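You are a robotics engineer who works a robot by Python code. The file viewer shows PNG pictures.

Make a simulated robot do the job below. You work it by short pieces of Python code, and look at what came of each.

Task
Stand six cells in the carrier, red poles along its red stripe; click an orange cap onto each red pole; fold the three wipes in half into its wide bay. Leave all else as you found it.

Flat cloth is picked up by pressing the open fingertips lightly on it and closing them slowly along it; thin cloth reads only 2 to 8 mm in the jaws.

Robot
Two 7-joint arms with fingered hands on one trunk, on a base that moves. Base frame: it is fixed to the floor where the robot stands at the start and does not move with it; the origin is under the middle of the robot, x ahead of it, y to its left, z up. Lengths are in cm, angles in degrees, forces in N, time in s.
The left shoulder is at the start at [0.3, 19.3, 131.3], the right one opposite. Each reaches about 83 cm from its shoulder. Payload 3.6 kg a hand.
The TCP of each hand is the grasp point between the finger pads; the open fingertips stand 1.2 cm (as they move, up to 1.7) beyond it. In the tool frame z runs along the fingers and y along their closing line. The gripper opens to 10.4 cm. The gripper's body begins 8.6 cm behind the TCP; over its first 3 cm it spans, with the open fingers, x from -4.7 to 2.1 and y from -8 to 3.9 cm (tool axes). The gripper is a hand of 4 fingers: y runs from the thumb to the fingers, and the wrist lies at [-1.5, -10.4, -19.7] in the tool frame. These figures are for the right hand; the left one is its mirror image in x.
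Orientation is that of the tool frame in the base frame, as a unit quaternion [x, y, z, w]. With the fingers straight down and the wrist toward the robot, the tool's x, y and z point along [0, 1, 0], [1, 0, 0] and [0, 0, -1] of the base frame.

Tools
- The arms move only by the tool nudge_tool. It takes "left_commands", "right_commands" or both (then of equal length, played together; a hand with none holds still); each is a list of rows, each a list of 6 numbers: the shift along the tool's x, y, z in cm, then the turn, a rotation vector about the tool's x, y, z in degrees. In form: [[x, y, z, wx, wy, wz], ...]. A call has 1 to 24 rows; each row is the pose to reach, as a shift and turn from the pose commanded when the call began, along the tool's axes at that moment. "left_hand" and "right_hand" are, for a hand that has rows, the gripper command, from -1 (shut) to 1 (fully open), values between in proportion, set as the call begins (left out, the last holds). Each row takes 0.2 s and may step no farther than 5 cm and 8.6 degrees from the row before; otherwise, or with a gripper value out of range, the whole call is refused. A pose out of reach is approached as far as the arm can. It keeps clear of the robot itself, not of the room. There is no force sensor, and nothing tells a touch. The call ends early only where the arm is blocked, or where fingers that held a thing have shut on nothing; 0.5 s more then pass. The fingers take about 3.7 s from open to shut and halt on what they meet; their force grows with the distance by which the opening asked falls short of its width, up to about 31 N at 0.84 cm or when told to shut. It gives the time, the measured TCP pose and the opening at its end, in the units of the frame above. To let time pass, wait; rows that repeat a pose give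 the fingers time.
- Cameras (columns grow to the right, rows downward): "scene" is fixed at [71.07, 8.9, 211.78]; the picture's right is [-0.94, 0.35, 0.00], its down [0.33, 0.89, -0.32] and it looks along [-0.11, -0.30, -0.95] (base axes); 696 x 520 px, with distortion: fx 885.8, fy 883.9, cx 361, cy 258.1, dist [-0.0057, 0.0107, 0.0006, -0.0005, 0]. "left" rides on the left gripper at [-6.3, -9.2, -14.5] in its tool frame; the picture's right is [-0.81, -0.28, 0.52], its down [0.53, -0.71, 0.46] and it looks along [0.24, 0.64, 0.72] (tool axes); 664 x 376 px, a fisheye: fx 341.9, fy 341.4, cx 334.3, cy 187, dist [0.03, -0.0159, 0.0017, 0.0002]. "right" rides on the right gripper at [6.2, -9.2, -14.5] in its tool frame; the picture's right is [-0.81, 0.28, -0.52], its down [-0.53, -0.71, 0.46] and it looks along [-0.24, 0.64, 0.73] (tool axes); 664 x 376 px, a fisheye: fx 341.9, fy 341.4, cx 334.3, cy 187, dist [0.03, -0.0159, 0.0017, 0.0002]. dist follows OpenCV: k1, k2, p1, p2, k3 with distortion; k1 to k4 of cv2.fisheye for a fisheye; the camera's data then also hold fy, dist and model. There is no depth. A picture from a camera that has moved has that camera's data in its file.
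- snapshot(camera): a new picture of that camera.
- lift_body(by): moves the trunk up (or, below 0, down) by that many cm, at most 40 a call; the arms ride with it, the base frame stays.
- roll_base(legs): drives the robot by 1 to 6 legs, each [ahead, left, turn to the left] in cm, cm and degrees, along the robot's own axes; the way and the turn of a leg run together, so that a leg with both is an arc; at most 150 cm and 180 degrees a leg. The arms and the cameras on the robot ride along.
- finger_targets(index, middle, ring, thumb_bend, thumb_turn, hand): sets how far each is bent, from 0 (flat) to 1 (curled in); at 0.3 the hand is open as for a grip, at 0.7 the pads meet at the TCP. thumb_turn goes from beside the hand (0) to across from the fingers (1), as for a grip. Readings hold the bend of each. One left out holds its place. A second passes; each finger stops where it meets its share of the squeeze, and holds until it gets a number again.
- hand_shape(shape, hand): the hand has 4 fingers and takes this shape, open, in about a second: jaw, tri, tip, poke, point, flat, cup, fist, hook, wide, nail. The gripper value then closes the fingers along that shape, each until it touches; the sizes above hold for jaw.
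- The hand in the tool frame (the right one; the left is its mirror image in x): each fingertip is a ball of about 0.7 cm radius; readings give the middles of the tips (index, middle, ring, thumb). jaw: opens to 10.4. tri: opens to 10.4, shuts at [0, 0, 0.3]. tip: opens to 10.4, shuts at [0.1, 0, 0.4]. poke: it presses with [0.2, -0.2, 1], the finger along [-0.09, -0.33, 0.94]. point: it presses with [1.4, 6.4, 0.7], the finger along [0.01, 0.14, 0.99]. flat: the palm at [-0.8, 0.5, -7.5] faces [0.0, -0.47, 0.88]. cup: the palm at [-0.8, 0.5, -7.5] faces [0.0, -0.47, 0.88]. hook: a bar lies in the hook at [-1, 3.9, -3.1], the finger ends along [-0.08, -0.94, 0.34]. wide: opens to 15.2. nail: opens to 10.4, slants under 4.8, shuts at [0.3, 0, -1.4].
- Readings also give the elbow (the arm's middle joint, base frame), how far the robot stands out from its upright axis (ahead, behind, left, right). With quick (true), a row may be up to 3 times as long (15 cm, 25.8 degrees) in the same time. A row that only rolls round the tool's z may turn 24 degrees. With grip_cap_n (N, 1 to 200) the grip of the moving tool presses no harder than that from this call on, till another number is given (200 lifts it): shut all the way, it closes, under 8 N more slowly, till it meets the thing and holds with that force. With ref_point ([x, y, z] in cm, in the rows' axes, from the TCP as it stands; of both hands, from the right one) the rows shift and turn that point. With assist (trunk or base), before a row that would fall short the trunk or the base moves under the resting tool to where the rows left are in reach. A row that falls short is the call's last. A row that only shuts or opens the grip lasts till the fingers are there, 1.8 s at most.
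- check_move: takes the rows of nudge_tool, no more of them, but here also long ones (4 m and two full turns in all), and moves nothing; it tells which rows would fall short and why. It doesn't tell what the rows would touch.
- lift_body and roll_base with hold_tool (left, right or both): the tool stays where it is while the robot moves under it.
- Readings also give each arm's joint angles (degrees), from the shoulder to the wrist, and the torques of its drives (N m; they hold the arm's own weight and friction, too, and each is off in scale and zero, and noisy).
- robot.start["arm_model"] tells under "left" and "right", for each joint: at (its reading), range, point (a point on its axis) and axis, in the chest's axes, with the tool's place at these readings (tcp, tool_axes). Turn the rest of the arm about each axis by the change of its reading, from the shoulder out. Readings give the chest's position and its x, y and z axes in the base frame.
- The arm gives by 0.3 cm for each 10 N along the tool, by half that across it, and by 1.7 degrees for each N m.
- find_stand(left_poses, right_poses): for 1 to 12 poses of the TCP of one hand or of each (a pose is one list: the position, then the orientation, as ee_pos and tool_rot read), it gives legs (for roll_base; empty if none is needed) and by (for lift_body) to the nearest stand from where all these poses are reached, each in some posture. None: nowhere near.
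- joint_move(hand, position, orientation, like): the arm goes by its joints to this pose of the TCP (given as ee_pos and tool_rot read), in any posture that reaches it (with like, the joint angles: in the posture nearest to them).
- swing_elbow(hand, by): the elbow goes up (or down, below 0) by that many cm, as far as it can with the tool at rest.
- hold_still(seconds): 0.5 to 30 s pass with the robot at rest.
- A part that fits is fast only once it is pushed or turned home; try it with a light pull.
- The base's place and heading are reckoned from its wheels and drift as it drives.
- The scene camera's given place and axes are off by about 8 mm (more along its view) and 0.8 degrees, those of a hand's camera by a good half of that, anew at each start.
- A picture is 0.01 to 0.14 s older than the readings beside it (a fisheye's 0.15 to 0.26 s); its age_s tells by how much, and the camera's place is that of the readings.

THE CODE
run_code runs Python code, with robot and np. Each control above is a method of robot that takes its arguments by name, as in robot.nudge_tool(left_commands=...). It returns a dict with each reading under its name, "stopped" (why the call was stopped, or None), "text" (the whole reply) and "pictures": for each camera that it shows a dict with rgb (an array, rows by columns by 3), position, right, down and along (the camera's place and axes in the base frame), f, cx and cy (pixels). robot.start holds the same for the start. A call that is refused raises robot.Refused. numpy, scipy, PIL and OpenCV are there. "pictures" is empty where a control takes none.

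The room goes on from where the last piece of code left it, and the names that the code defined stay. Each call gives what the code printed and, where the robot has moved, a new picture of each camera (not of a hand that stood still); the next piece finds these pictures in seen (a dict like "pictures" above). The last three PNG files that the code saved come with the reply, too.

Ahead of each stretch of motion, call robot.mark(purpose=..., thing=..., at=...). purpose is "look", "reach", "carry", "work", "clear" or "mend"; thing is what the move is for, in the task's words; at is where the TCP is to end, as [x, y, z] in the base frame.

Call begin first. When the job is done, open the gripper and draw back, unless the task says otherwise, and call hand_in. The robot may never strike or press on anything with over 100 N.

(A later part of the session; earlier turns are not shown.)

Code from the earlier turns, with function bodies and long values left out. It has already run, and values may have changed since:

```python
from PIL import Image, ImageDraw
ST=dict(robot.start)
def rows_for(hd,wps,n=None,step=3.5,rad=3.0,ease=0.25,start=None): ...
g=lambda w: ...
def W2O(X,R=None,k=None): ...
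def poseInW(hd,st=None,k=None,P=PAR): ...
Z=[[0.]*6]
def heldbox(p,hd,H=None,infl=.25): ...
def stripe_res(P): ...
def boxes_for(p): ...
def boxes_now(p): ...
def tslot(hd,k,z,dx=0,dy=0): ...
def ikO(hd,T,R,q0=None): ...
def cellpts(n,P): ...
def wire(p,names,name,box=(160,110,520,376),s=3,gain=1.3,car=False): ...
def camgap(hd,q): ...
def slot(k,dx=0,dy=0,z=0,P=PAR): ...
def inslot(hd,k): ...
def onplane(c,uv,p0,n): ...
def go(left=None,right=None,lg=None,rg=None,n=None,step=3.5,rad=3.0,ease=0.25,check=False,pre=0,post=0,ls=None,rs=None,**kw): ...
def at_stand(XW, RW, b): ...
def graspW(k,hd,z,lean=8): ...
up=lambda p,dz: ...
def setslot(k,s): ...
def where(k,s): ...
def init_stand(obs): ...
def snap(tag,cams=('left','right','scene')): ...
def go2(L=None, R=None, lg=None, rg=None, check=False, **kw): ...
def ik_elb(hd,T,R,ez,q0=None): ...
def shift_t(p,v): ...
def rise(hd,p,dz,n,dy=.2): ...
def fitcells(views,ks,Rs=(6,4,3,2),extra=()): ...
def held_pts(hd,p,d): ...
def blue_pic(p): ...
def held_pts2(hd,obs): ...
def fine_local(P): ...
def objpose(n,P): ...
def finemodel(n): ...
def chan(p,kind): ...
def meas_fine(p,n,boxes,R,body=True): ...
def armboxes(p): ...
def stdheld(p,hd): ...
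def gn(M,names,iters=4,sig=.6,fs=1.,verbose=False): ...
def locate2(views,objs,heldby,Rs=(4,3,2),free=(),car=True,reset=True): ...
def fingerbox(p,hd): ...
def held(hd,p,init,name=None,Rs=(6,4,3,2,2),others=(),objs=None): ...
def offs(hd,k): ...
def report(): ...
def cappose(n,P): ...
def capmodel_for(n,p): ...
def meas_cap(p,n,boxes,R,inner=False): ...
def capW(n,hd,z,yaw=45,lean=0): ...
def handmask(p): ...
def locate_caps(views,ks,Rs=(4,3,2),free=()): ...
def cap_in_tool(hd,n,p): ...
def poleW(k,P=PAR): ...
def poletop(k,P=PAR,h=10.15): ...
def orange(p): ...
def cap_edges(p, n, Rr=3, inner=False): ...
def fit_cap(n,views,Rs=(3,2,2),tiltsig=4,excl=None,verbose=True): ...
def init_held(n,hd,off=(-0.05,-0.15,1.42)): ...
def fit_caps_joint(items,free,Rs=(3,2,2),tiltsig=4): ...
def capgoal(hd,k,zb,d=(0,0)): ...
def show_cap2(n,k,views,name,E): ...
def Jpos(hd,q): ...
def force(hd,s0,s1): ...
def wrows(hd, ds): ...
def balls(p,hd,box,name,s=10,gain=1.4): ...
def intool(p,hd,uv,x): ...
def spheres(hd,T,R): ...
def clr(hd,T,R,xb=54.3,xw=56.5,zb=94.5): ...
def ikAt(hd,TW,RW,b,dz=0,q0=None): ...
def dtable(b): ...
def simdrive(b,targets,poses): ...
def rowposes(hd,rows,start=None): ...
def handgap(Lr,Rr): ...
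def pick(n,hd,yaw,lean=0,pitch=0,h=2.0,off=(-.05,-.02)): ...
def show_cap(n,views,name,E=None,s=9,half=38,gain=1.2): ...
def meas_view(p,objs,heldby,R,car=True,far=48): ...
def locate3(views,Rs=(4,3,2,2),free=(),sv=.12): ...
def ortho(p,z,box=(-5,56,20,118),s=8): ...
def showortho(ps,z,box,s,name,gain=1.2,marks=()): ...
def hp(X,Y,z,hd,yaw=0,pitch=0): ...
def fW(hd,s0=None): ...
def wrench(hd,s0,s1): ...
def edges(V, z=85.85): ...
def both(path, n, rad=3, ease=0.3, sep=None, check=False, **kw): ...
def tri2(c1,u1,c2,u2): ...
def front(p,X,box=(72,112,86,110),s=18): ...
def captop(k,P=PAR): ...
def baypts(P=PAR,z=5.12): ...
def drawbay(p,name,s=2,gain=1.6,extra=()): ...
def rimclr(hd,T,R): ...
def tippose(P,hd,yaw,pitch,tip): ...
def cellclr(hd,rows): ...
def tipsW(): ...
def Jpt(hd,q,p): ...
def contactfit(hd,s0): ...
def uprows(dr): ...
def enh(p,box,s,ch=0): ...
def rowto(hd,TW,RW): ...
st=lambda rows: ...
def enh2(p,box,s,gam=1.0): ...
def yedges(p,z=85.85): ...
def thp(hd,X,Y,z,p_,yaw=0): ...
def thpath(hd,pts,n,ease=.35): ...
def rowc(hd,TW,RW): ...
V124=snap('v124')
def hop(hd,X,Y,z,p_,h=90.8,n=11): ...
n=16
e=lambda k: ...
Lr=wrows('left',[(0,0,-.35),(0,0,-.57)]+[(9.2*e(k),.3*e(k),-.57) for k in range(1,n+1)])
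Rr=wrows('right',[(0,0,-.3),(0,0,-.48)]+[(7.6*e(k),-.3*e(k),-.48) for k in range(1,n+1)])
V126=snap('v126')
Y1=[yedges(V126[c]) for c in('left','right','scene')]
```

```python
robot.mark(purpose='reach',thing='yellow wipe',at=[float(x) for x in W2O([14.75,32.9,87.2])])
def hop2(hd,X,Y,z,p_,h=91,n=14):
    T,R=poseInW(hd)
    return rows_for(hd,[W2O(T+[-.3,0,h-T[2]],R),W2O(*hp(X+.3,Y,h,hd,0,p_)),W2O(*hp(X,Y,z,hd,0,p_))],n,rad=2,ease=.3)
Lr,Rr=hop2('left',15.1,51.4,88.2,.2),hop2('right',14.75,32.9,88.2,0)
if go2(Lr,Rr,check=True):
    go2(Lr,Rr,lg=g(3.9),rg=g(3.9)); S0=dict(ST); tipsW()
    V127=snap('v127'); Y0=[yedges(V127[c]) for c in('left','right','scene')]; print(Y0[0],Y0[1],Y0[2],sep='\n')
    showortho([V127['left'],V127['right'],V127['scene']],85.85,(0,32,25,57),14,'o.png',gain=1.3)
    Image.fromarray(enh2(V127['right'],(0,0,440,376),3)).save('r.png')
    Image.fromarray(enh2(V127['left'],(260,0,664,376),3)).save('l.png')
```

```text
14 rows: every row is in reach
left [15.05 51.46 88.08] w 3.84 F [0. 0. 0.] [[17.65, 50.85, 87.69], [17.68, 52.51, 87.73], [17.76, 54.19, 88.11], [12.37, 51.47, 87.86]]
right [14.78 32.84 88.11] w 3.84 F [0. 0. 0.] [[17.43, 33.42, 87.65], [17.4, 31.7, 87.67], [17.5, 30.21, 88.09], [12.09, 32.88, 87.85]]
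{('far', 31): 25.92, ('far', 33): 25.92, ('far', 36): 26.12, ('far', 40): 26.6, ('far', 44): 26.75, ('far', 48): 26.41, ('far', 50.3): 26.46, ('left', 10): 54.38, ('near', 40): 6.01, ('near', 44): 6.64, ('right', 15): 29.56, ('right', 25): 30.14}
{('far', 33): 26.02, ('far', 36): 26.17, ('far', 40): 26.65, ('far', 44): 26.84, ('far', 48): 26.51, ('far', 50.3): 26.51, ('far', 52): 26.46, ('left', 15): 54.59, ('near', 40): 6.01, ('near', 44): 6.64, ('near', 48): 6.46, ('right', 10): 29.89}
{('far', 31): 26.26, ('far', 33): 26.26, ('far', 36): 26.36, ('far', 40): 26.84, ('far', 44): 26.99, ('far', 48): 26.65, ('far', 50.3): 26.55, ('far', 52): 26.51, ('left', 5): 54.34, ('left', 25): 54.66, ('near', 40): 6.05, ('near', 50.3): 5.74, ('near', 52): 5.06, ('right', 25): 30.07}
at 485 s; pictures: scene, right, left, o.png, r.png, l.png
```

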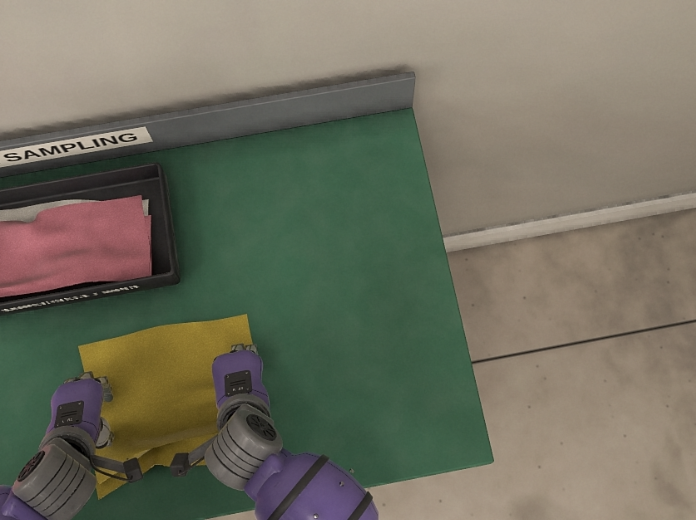

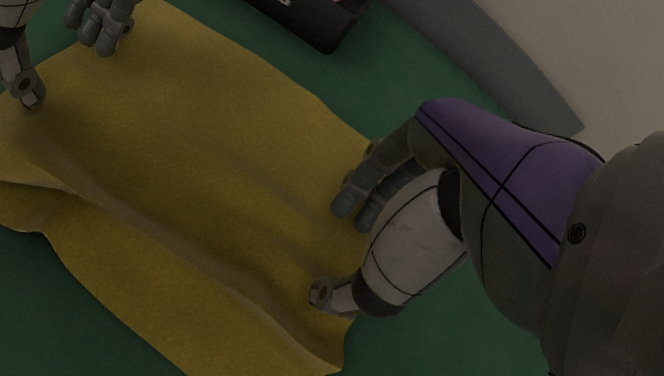

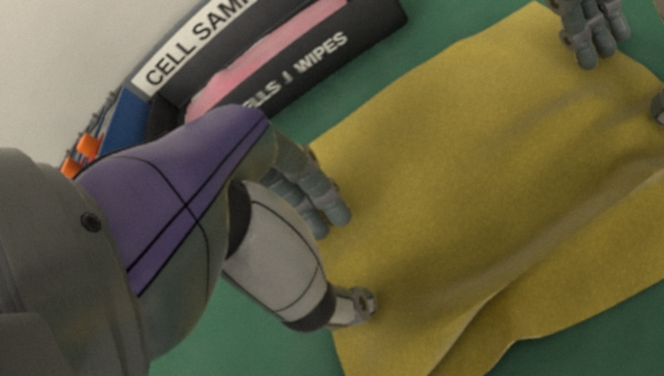

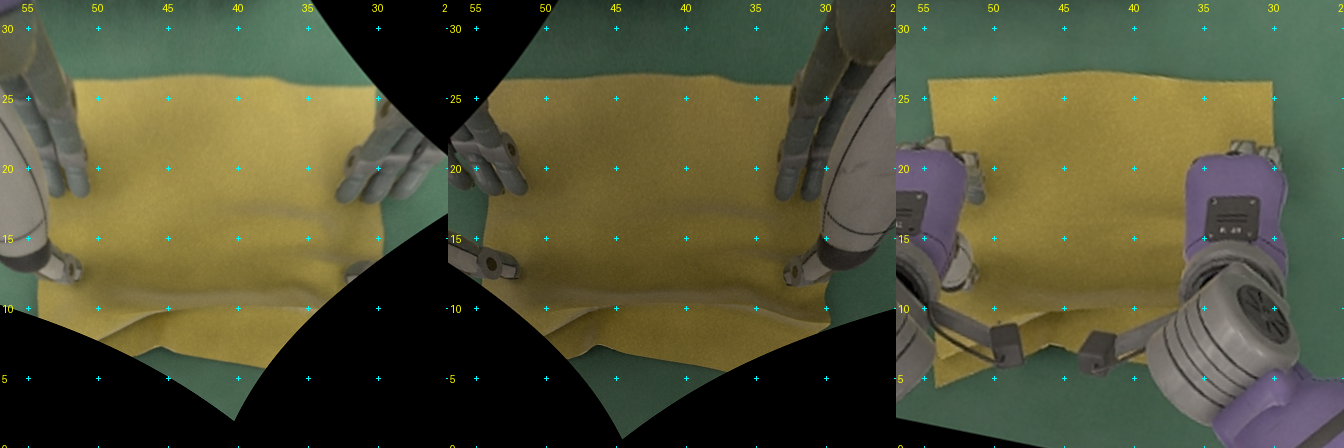

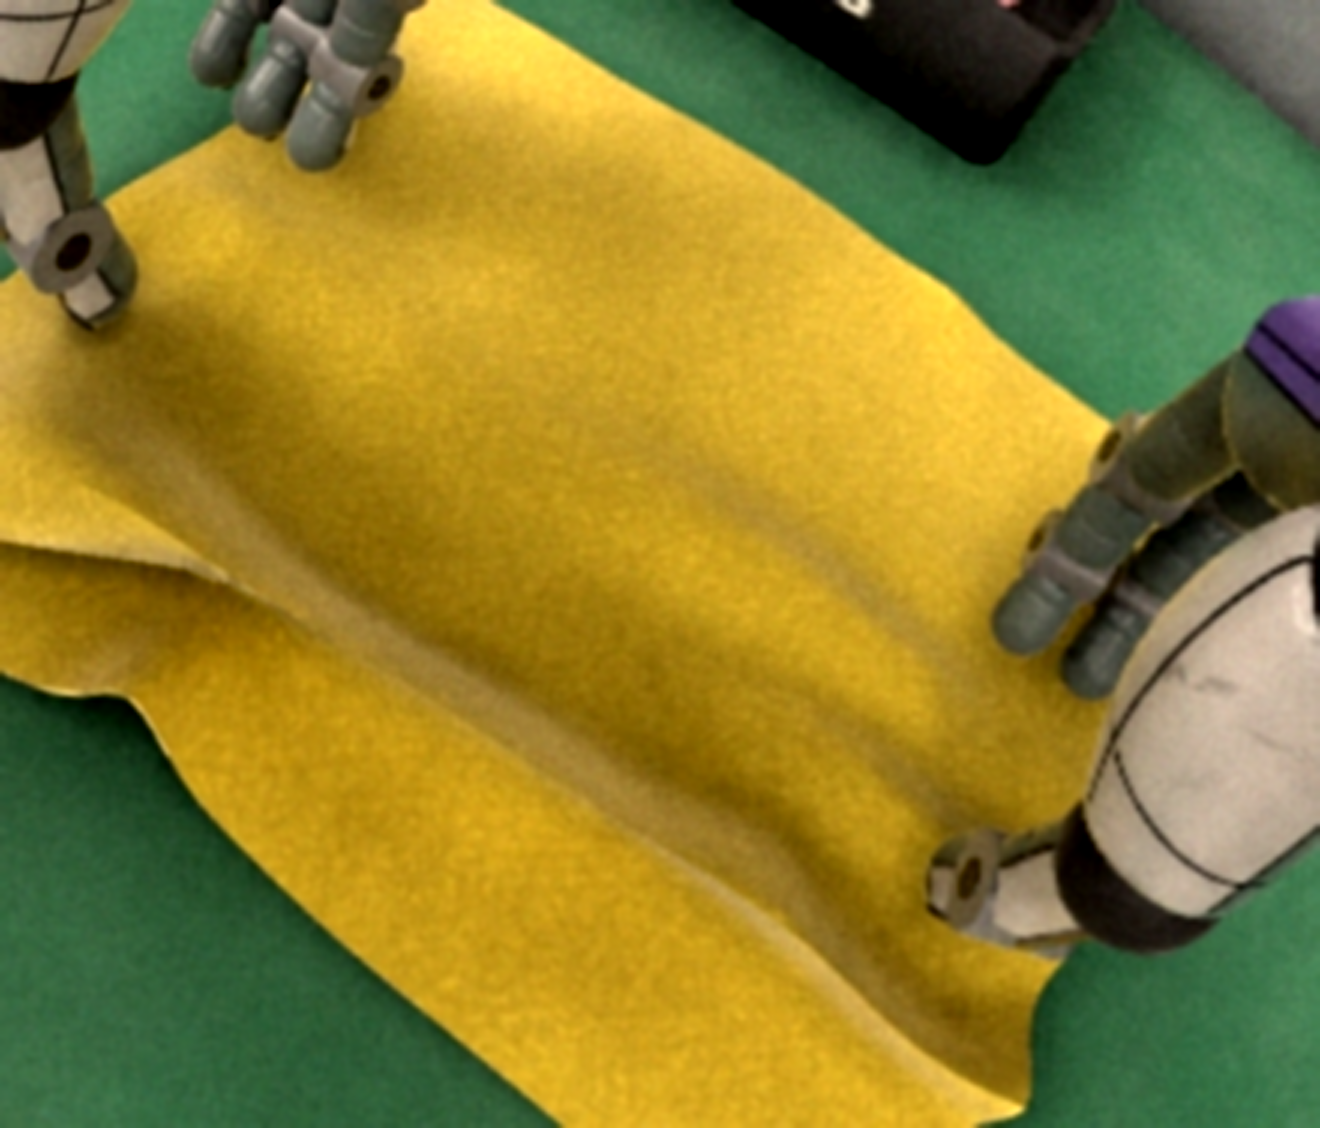

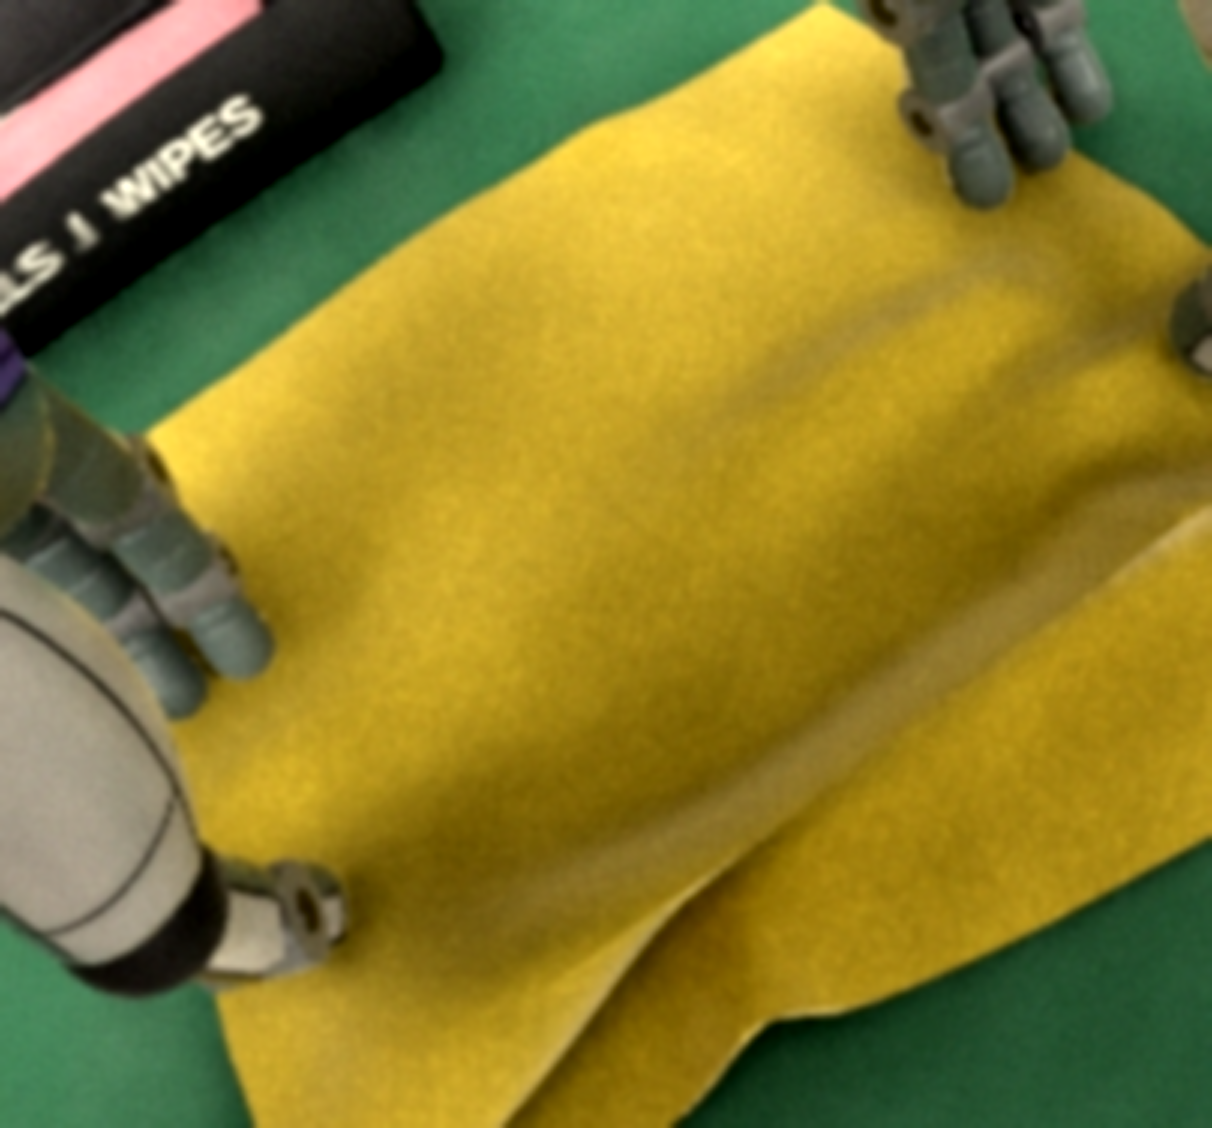

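```python
robot.mark(purpose='reach',thing='yellow wipe',at=[float(x) for x in W2O([13.1,32.85,87.2])])
Lr=[rowto('left',*hp(X,51.4,z,'left',0,.1)) for X,z in((14.6,88.2),(13.9,88.2),(13.55,87.9),(13.5,87.5),(13.5,87.2),(13.5,87.03))]
Rr=[rowto('right',*hp(X,32.85,z,'right',0,0)) for X,z in((14.3,88.3),(13.55,88.3),(13.15,88.0),(13.1,87.55),(13.1,87.25),(13.1,87.1))]
go2(Lr,Rr,lg=g(4.5),rg=g(4.5),grip_cap_n=7.5); tipsW()
V128=snap('v128'); Y0=[yedges(V128[c]) for c in('left','right','scene')]; print(Y0[2])
```

```text
left [13.53 51.36 87.2 ] w 4.36 F [-2.3 -0.5 -1.4] [[16.38, 50.72, 86.83], [16.41, 52.49, 86.83], [16.49, 54.21, 87.19], [10.6, 51.42, 86.89]]
right [13.12 32.88 87.24] w 4.4 F [-0.1  0.5 -5.5] [[15.99, 33.51, 86.85], [16.15, 31.8, 86.82], [16.09, 30.19, 87.13], [10.23, 32.9, 86.95]]
{('far', 31): 26.26, ('far', 33): 26.26, ('far', 36): 26.36, ('far', 40): 26.84, ('far', 44): 26.99, ('far', 48): 26.65, ('far', 50.3): 26.55, ('far', 52): 26.51, ('left', 25): 54.66, ('near', 44): 6.73, ('near', 52): 5.11, ('right', 20): 29.81, ('right', 25): 30.07}
at 487 s; pictures: scene, right, left
```

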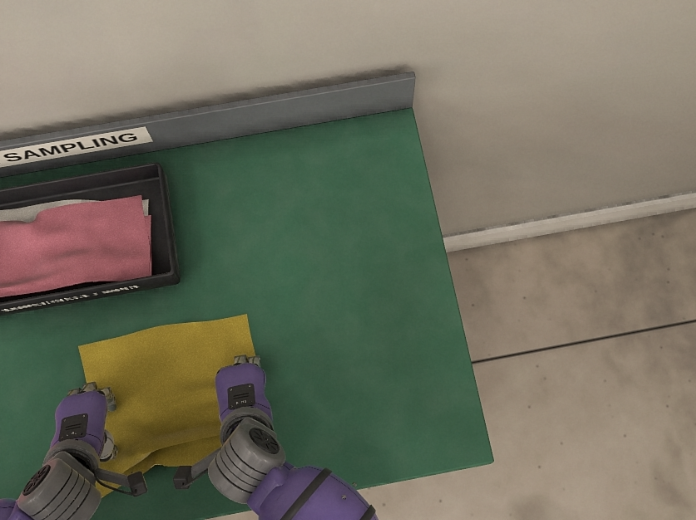

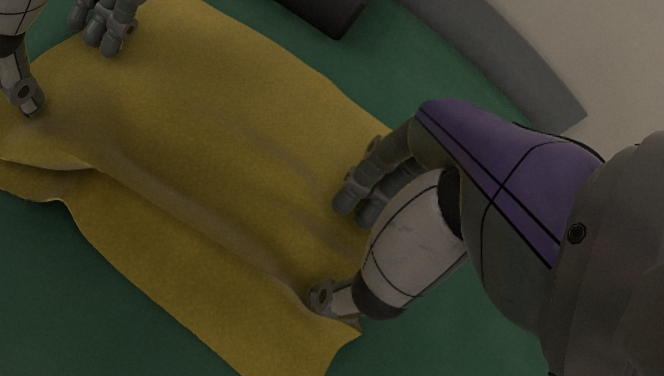

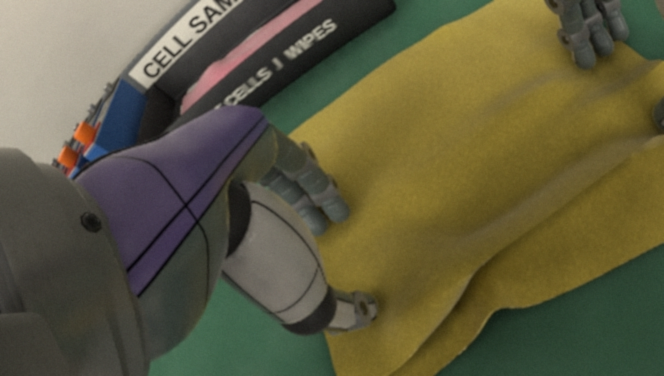

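```python
go2([[0,0,.06,0,0,0]]+[[0,0,.06,0,0,0]]*3,Z*4,lg=g(2.8),rg=g(2.8),grip_cap_n=7.5); tipsW()
V129=snap('v129'); Y1=[yedges(V129[c]) for c in('left','right','scene')]; print(Y1[2])
showortho([V129['left'],V129['right'],V129['scene']],85.85,(0,32,25,57),14,'o.png',gain=1.3)
Image.fromarray(enh2(V129['right'],(0,0,440,376),3)).save('r.png')
Image.fromarray(enh2(V129['left'],(260,0,664,376),3)).save('l.png')
```

```text
left [13.64 51.35 87.19] w 2.32 F [-5.   0.9 -2.1] [[15.2, 50.83, 86.76], [15.98, 52.45, 86.78], [15.05, 54.12, 87.26], [11.92, 51.22, 87.01]]
right [13.16 32.89 87.21] w 2.32 F [-4.2 -1.3 -1.3] [[14.74, 33.51, 86.77], [15.17, 31.8, 86.82], [14.59, 30.16, 87.15], [11.32, 32.86, 86.98]]
{('far', 31): 25.97, ('far', 33): 25.97, ('far', 36): 26.21, ('far', 40): 26.75, ('far', 44): 26.94, ('far', 48): 26.51, ('far', 50.3): 26.36, ('far', 52): 26.26, ('left', 25): 54.8, ('near', 44): 6.64, ('near', 52): 5.06, ('right', 20): 29.81, ('right', 25): 29.89}
at 489 s; pictures: scene, right, left, o.png, r.png, l.png
```

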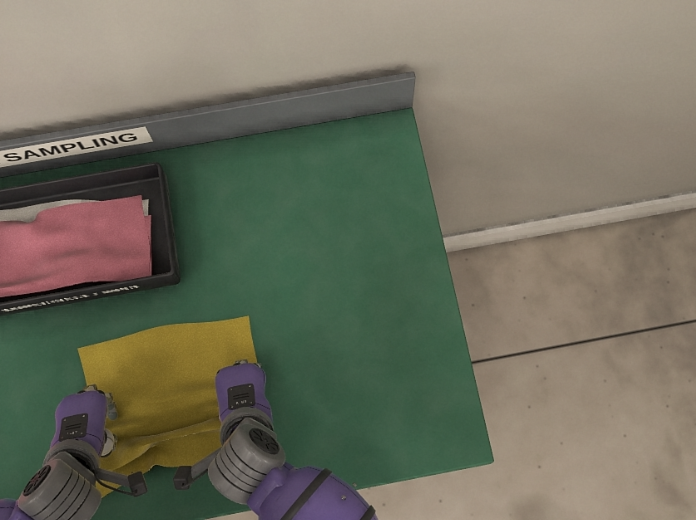

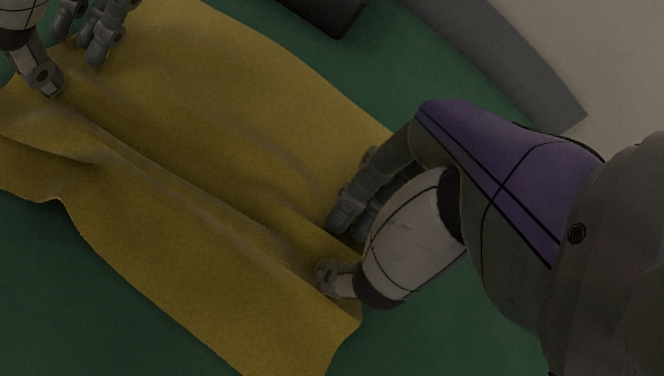

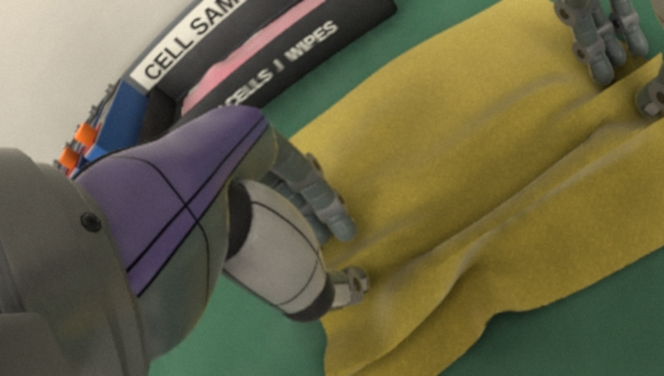

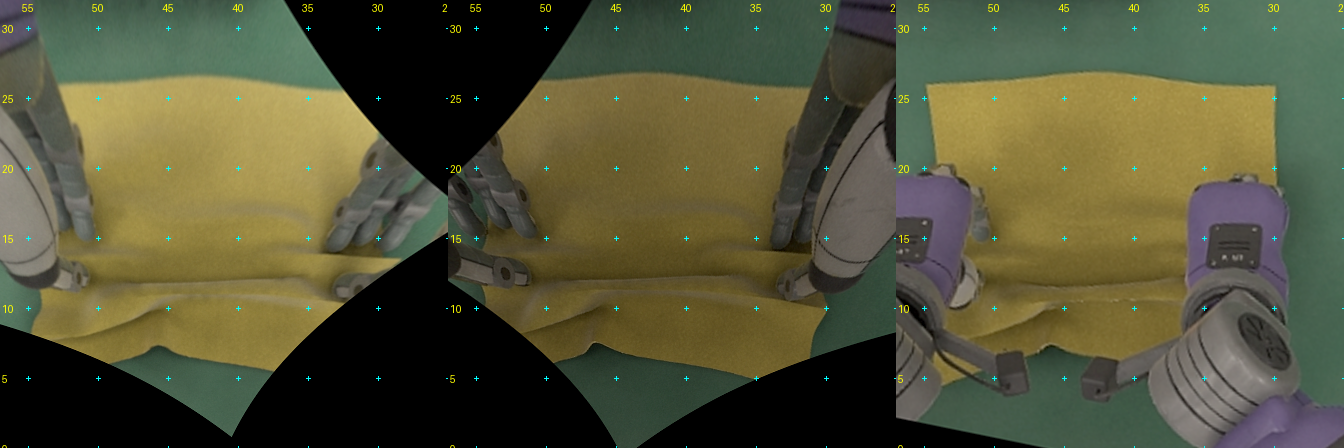

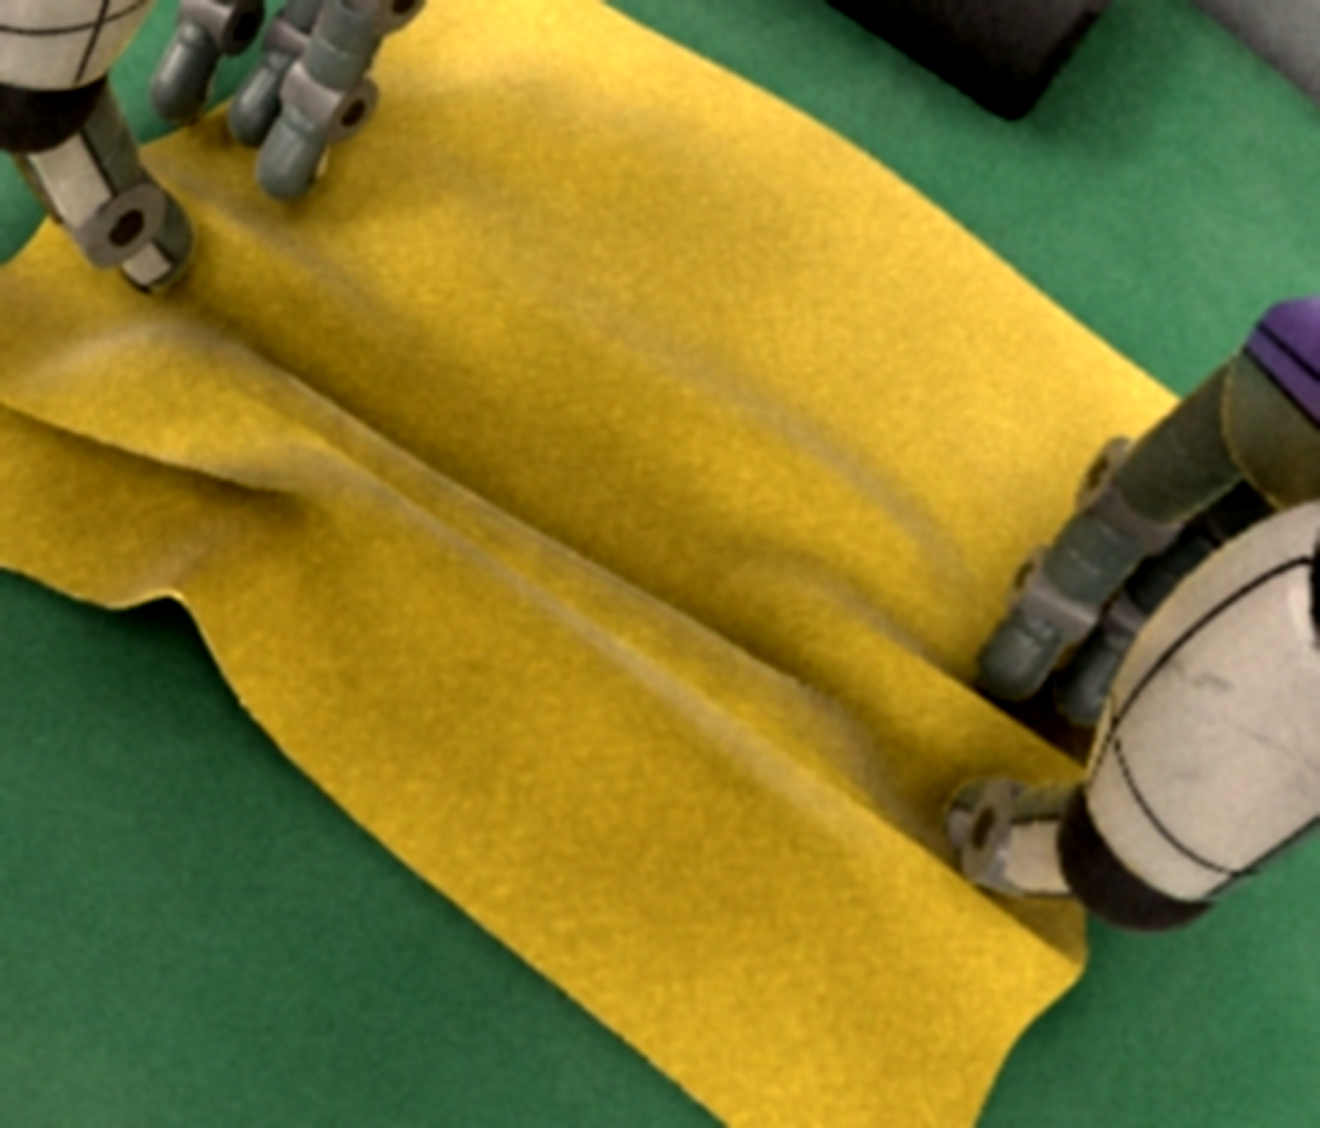

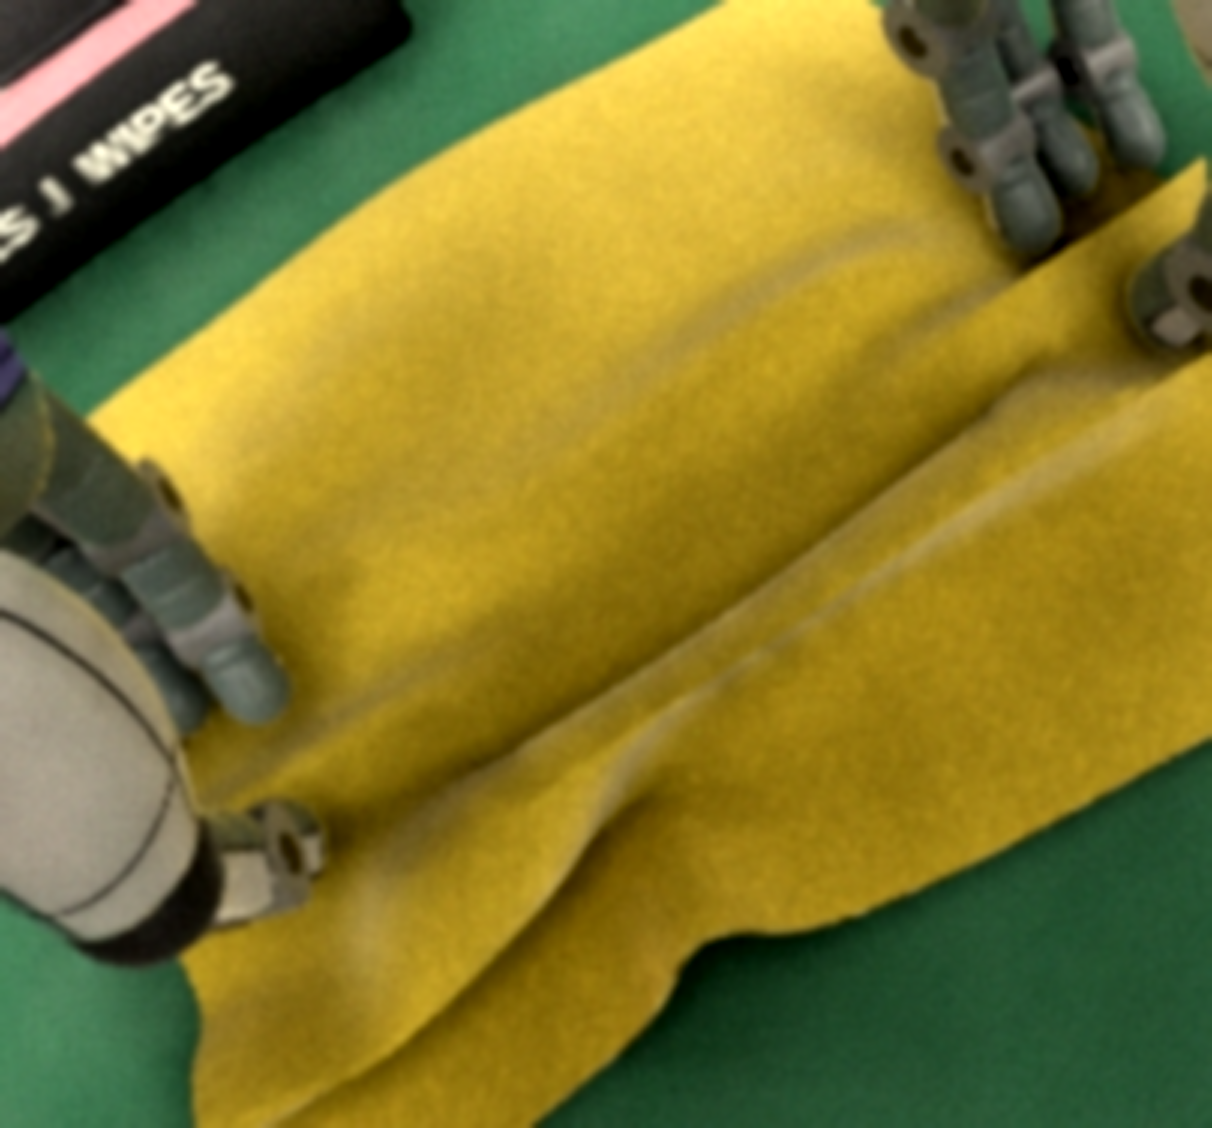

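```python
robot.mark(purpose='reach',thing='yellow wipe',at=[float(x) for x in W2O([14.2,32.85,87.2])])
CMD={'left':hp(13.55,51.35,87.05,'left',0,.1),'right':hp(13.1,32.85,87.12,'right',0,0)}
Lr=[rowc('left',*hp(X,51.35,z,'left',0,p_)) for X,z,p_ in((13.7,88.4,.2),(14.1,88.7,.4),(14.5,88.7,.5),(14.7,88.5,.5),(14.7,87.9,.5),(14.7,87.4,.5),(14.7,87.15,.5),(14.7,87.06,.5))]
Rr=[rowc('right',*hp(X,32.85,z,'right',0,p_)) for X,z,p_ in((13.3,88.5,0),(13.7,88.8,.1),(14.1,88.8,.2),(14.25,88.6,.2),(14.25,88.0,.2),(14.25,87.5,.2),(14.25,87.25,.2),(14.25,87.16,.2))]
go2(Lr,Rr,lg=g(5.6),rg=g(5.0),grip_cap_n=7.5); tipsW()
V130=snap('v130'); Y0=[yedges(V130[c]) for c in('left','right','scene')]; print(Y0[2])
showortho([V130['left'],V130['right'],V130['scene']],85.85,(0,32,25,57),14,'o.png',gain=1.3)
Image.fromarray(enh2(V130['right'],(0,0,440,376),3)).save('r.png')
Image.fromarray(enh2(V130['left'],(260,0,664,376),3)).save('l.png')
```

```text
left [14.73 51.39 87.16] w 5.48 F [-1.   0.1 -2.4] [[18.12, 50.74, 86.74], [18.11, 52.54, 86.84], [18.33, 54.1, 87.22], [11.15, 51.4, 86.84]]
right [14.22 32.82 87.25] w 4.96 F [-2.8  0.3 -1.5] [[17.43, 33.4, 86.88], [17.36, 31.69, 86.81], [17.39, 30.04, 87.28], [10.92, 32.89, 86.97]]
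{('far', 31): 25.92, ('far', 33): 25.92, ('far', 36): 26.21, ('far', 40): 26.75, ('far', 44): 26.89, ('far', 48): 26.51, ('far', 50.3): 26.36, ('far', 52): 26.26, ('left', 25): 54.8, ('near', 44): 6.64, ('near', 50.3): 5.74, ('near', 52): 5.06, ('right', 25): 29.89}
at 491 s; pictures: scene, right, left, o.png, r.png, l.png
```

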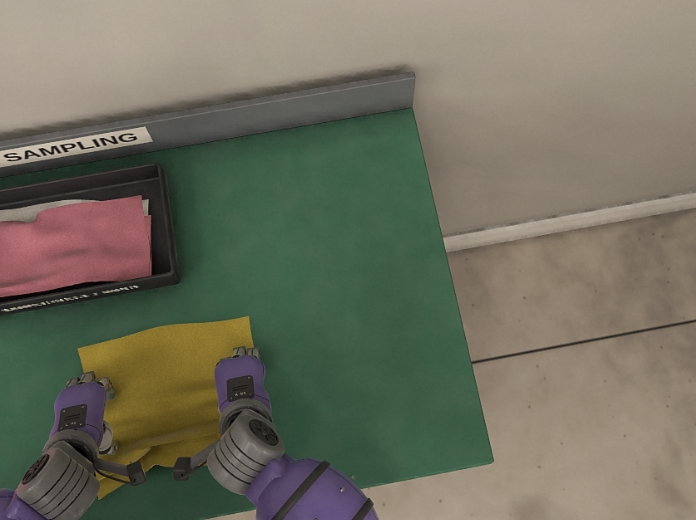

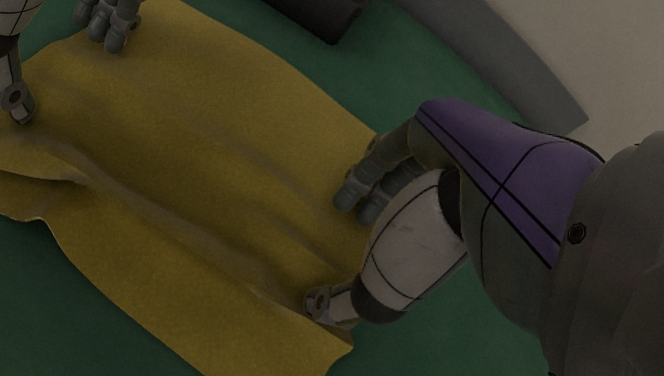

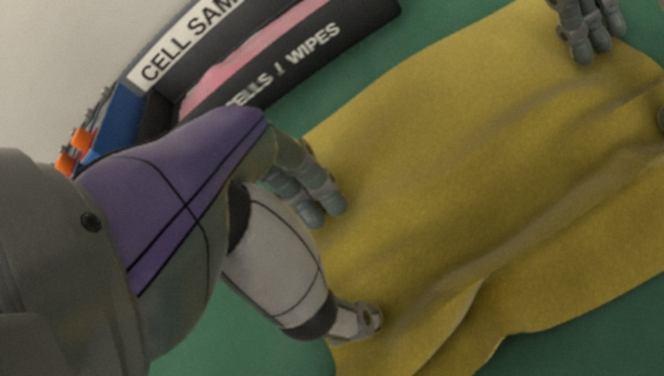

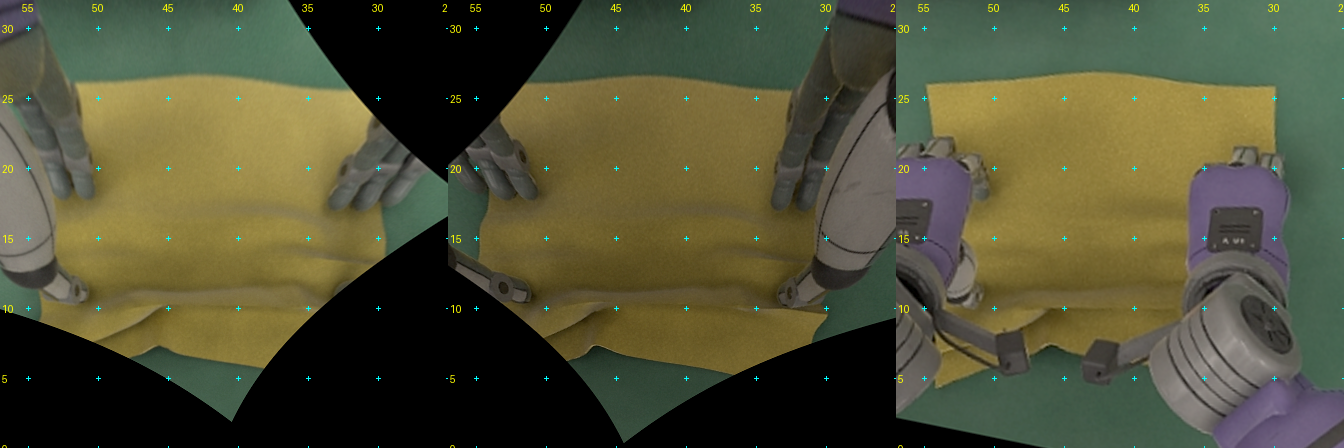

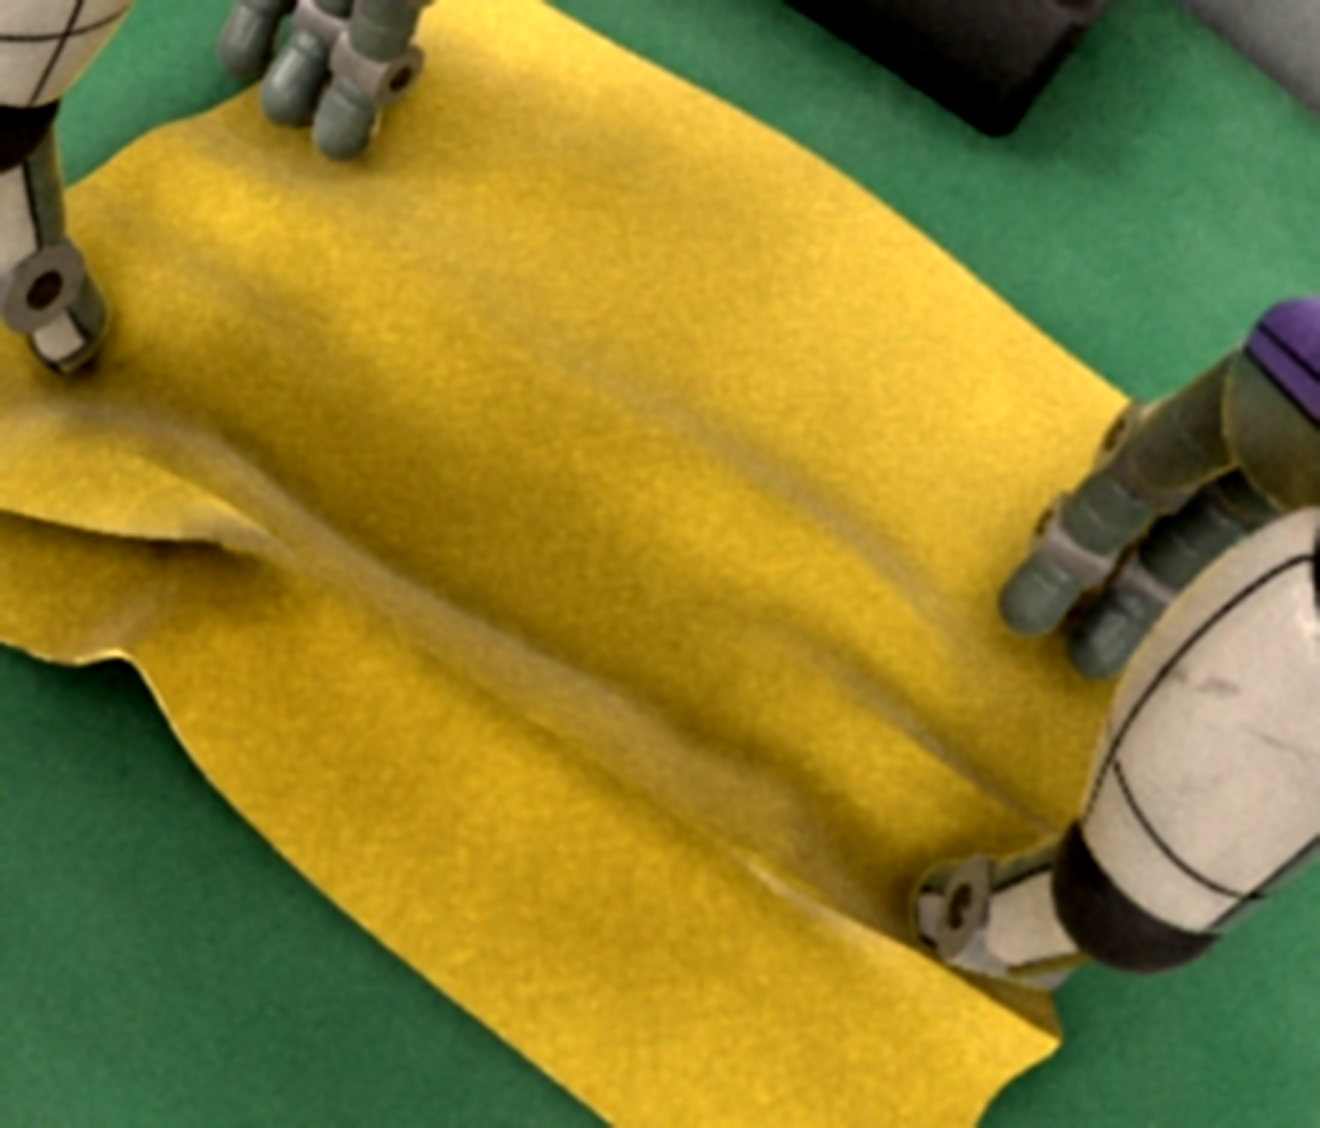

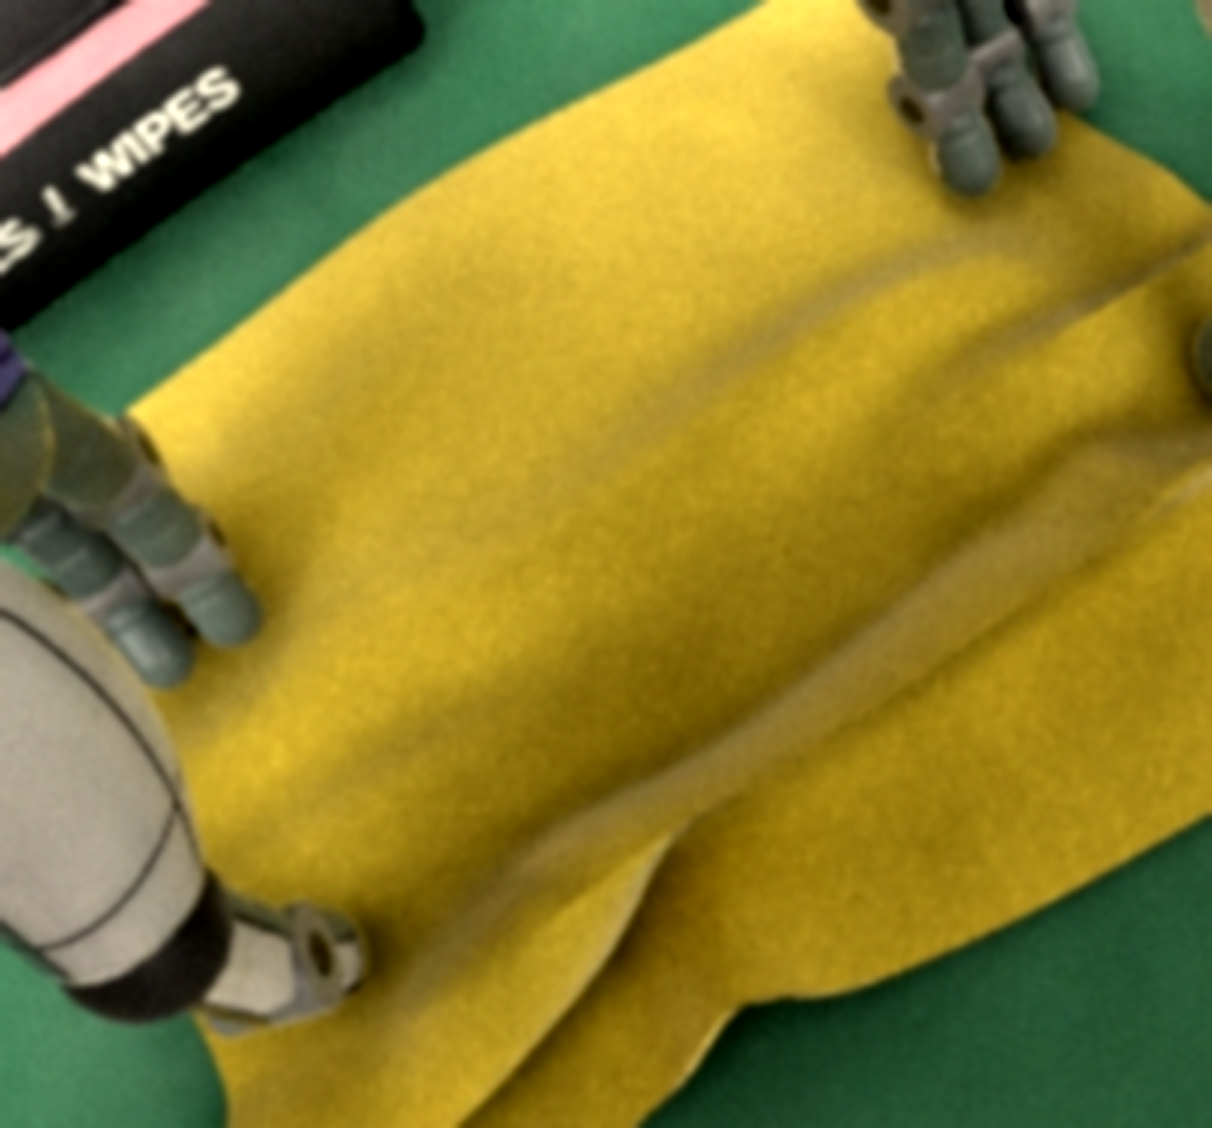

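```python
go2(Z*8,Z*8,lg=-1,rg=-1,grip_cap_n=7.5); tipsW()
V131=snap('v131'); Y1=[yedges(V131[c]) for c in('left','right','scene')]; print(Y1[2])
showortho([V131['left'],V131['right'],V131['scene']],85.85,(0,32,25,57),14,'o.png',gain=1.3)
Image.fromarray(enh2(V131['right'],(0,0,440,376),3)).save('r.png')
Image.fromarray(enh2(V131['left'],(260,0,664,376),3)).save('l.png')
```

```text
left [14.65 51.35 87.18] w 1.12 F [ 0.6 -0.4 -4.3] [[14.78, 50.81, 86.86], [17.5, 52.41, 86.84], [15.59, 54.21, 87.15], [13.5, 51.46, 86.85]]
right [14.09 32.88 87.27] w 0.0 F [ 2.4 -1.1 -4.3] [[14.7, 33.52, 86.97], [14.49, 31.81, 86.87], [14.07, 30.07, 87.25], [13.21, 32.91, 86.98]]
{('far', 31): 25.58, ('far', 33): 25.58, ('far', 36): 25.83, ('far', 40): 26.36, ('far', 44): 26.46, ('far', 48): 25.92, ('far', 50.3): 25.73, ('far', 52): 25.63, ('left', 25): 54.8, ('near', 44): 6.55, ('near', 50.3): 5.78, ('near', 52): 5.29, ('right', 20): 29.74, ('right', 25): 29.92}
at 495 s; pictures: scene, right, left, o.png, r.png, l.png
```

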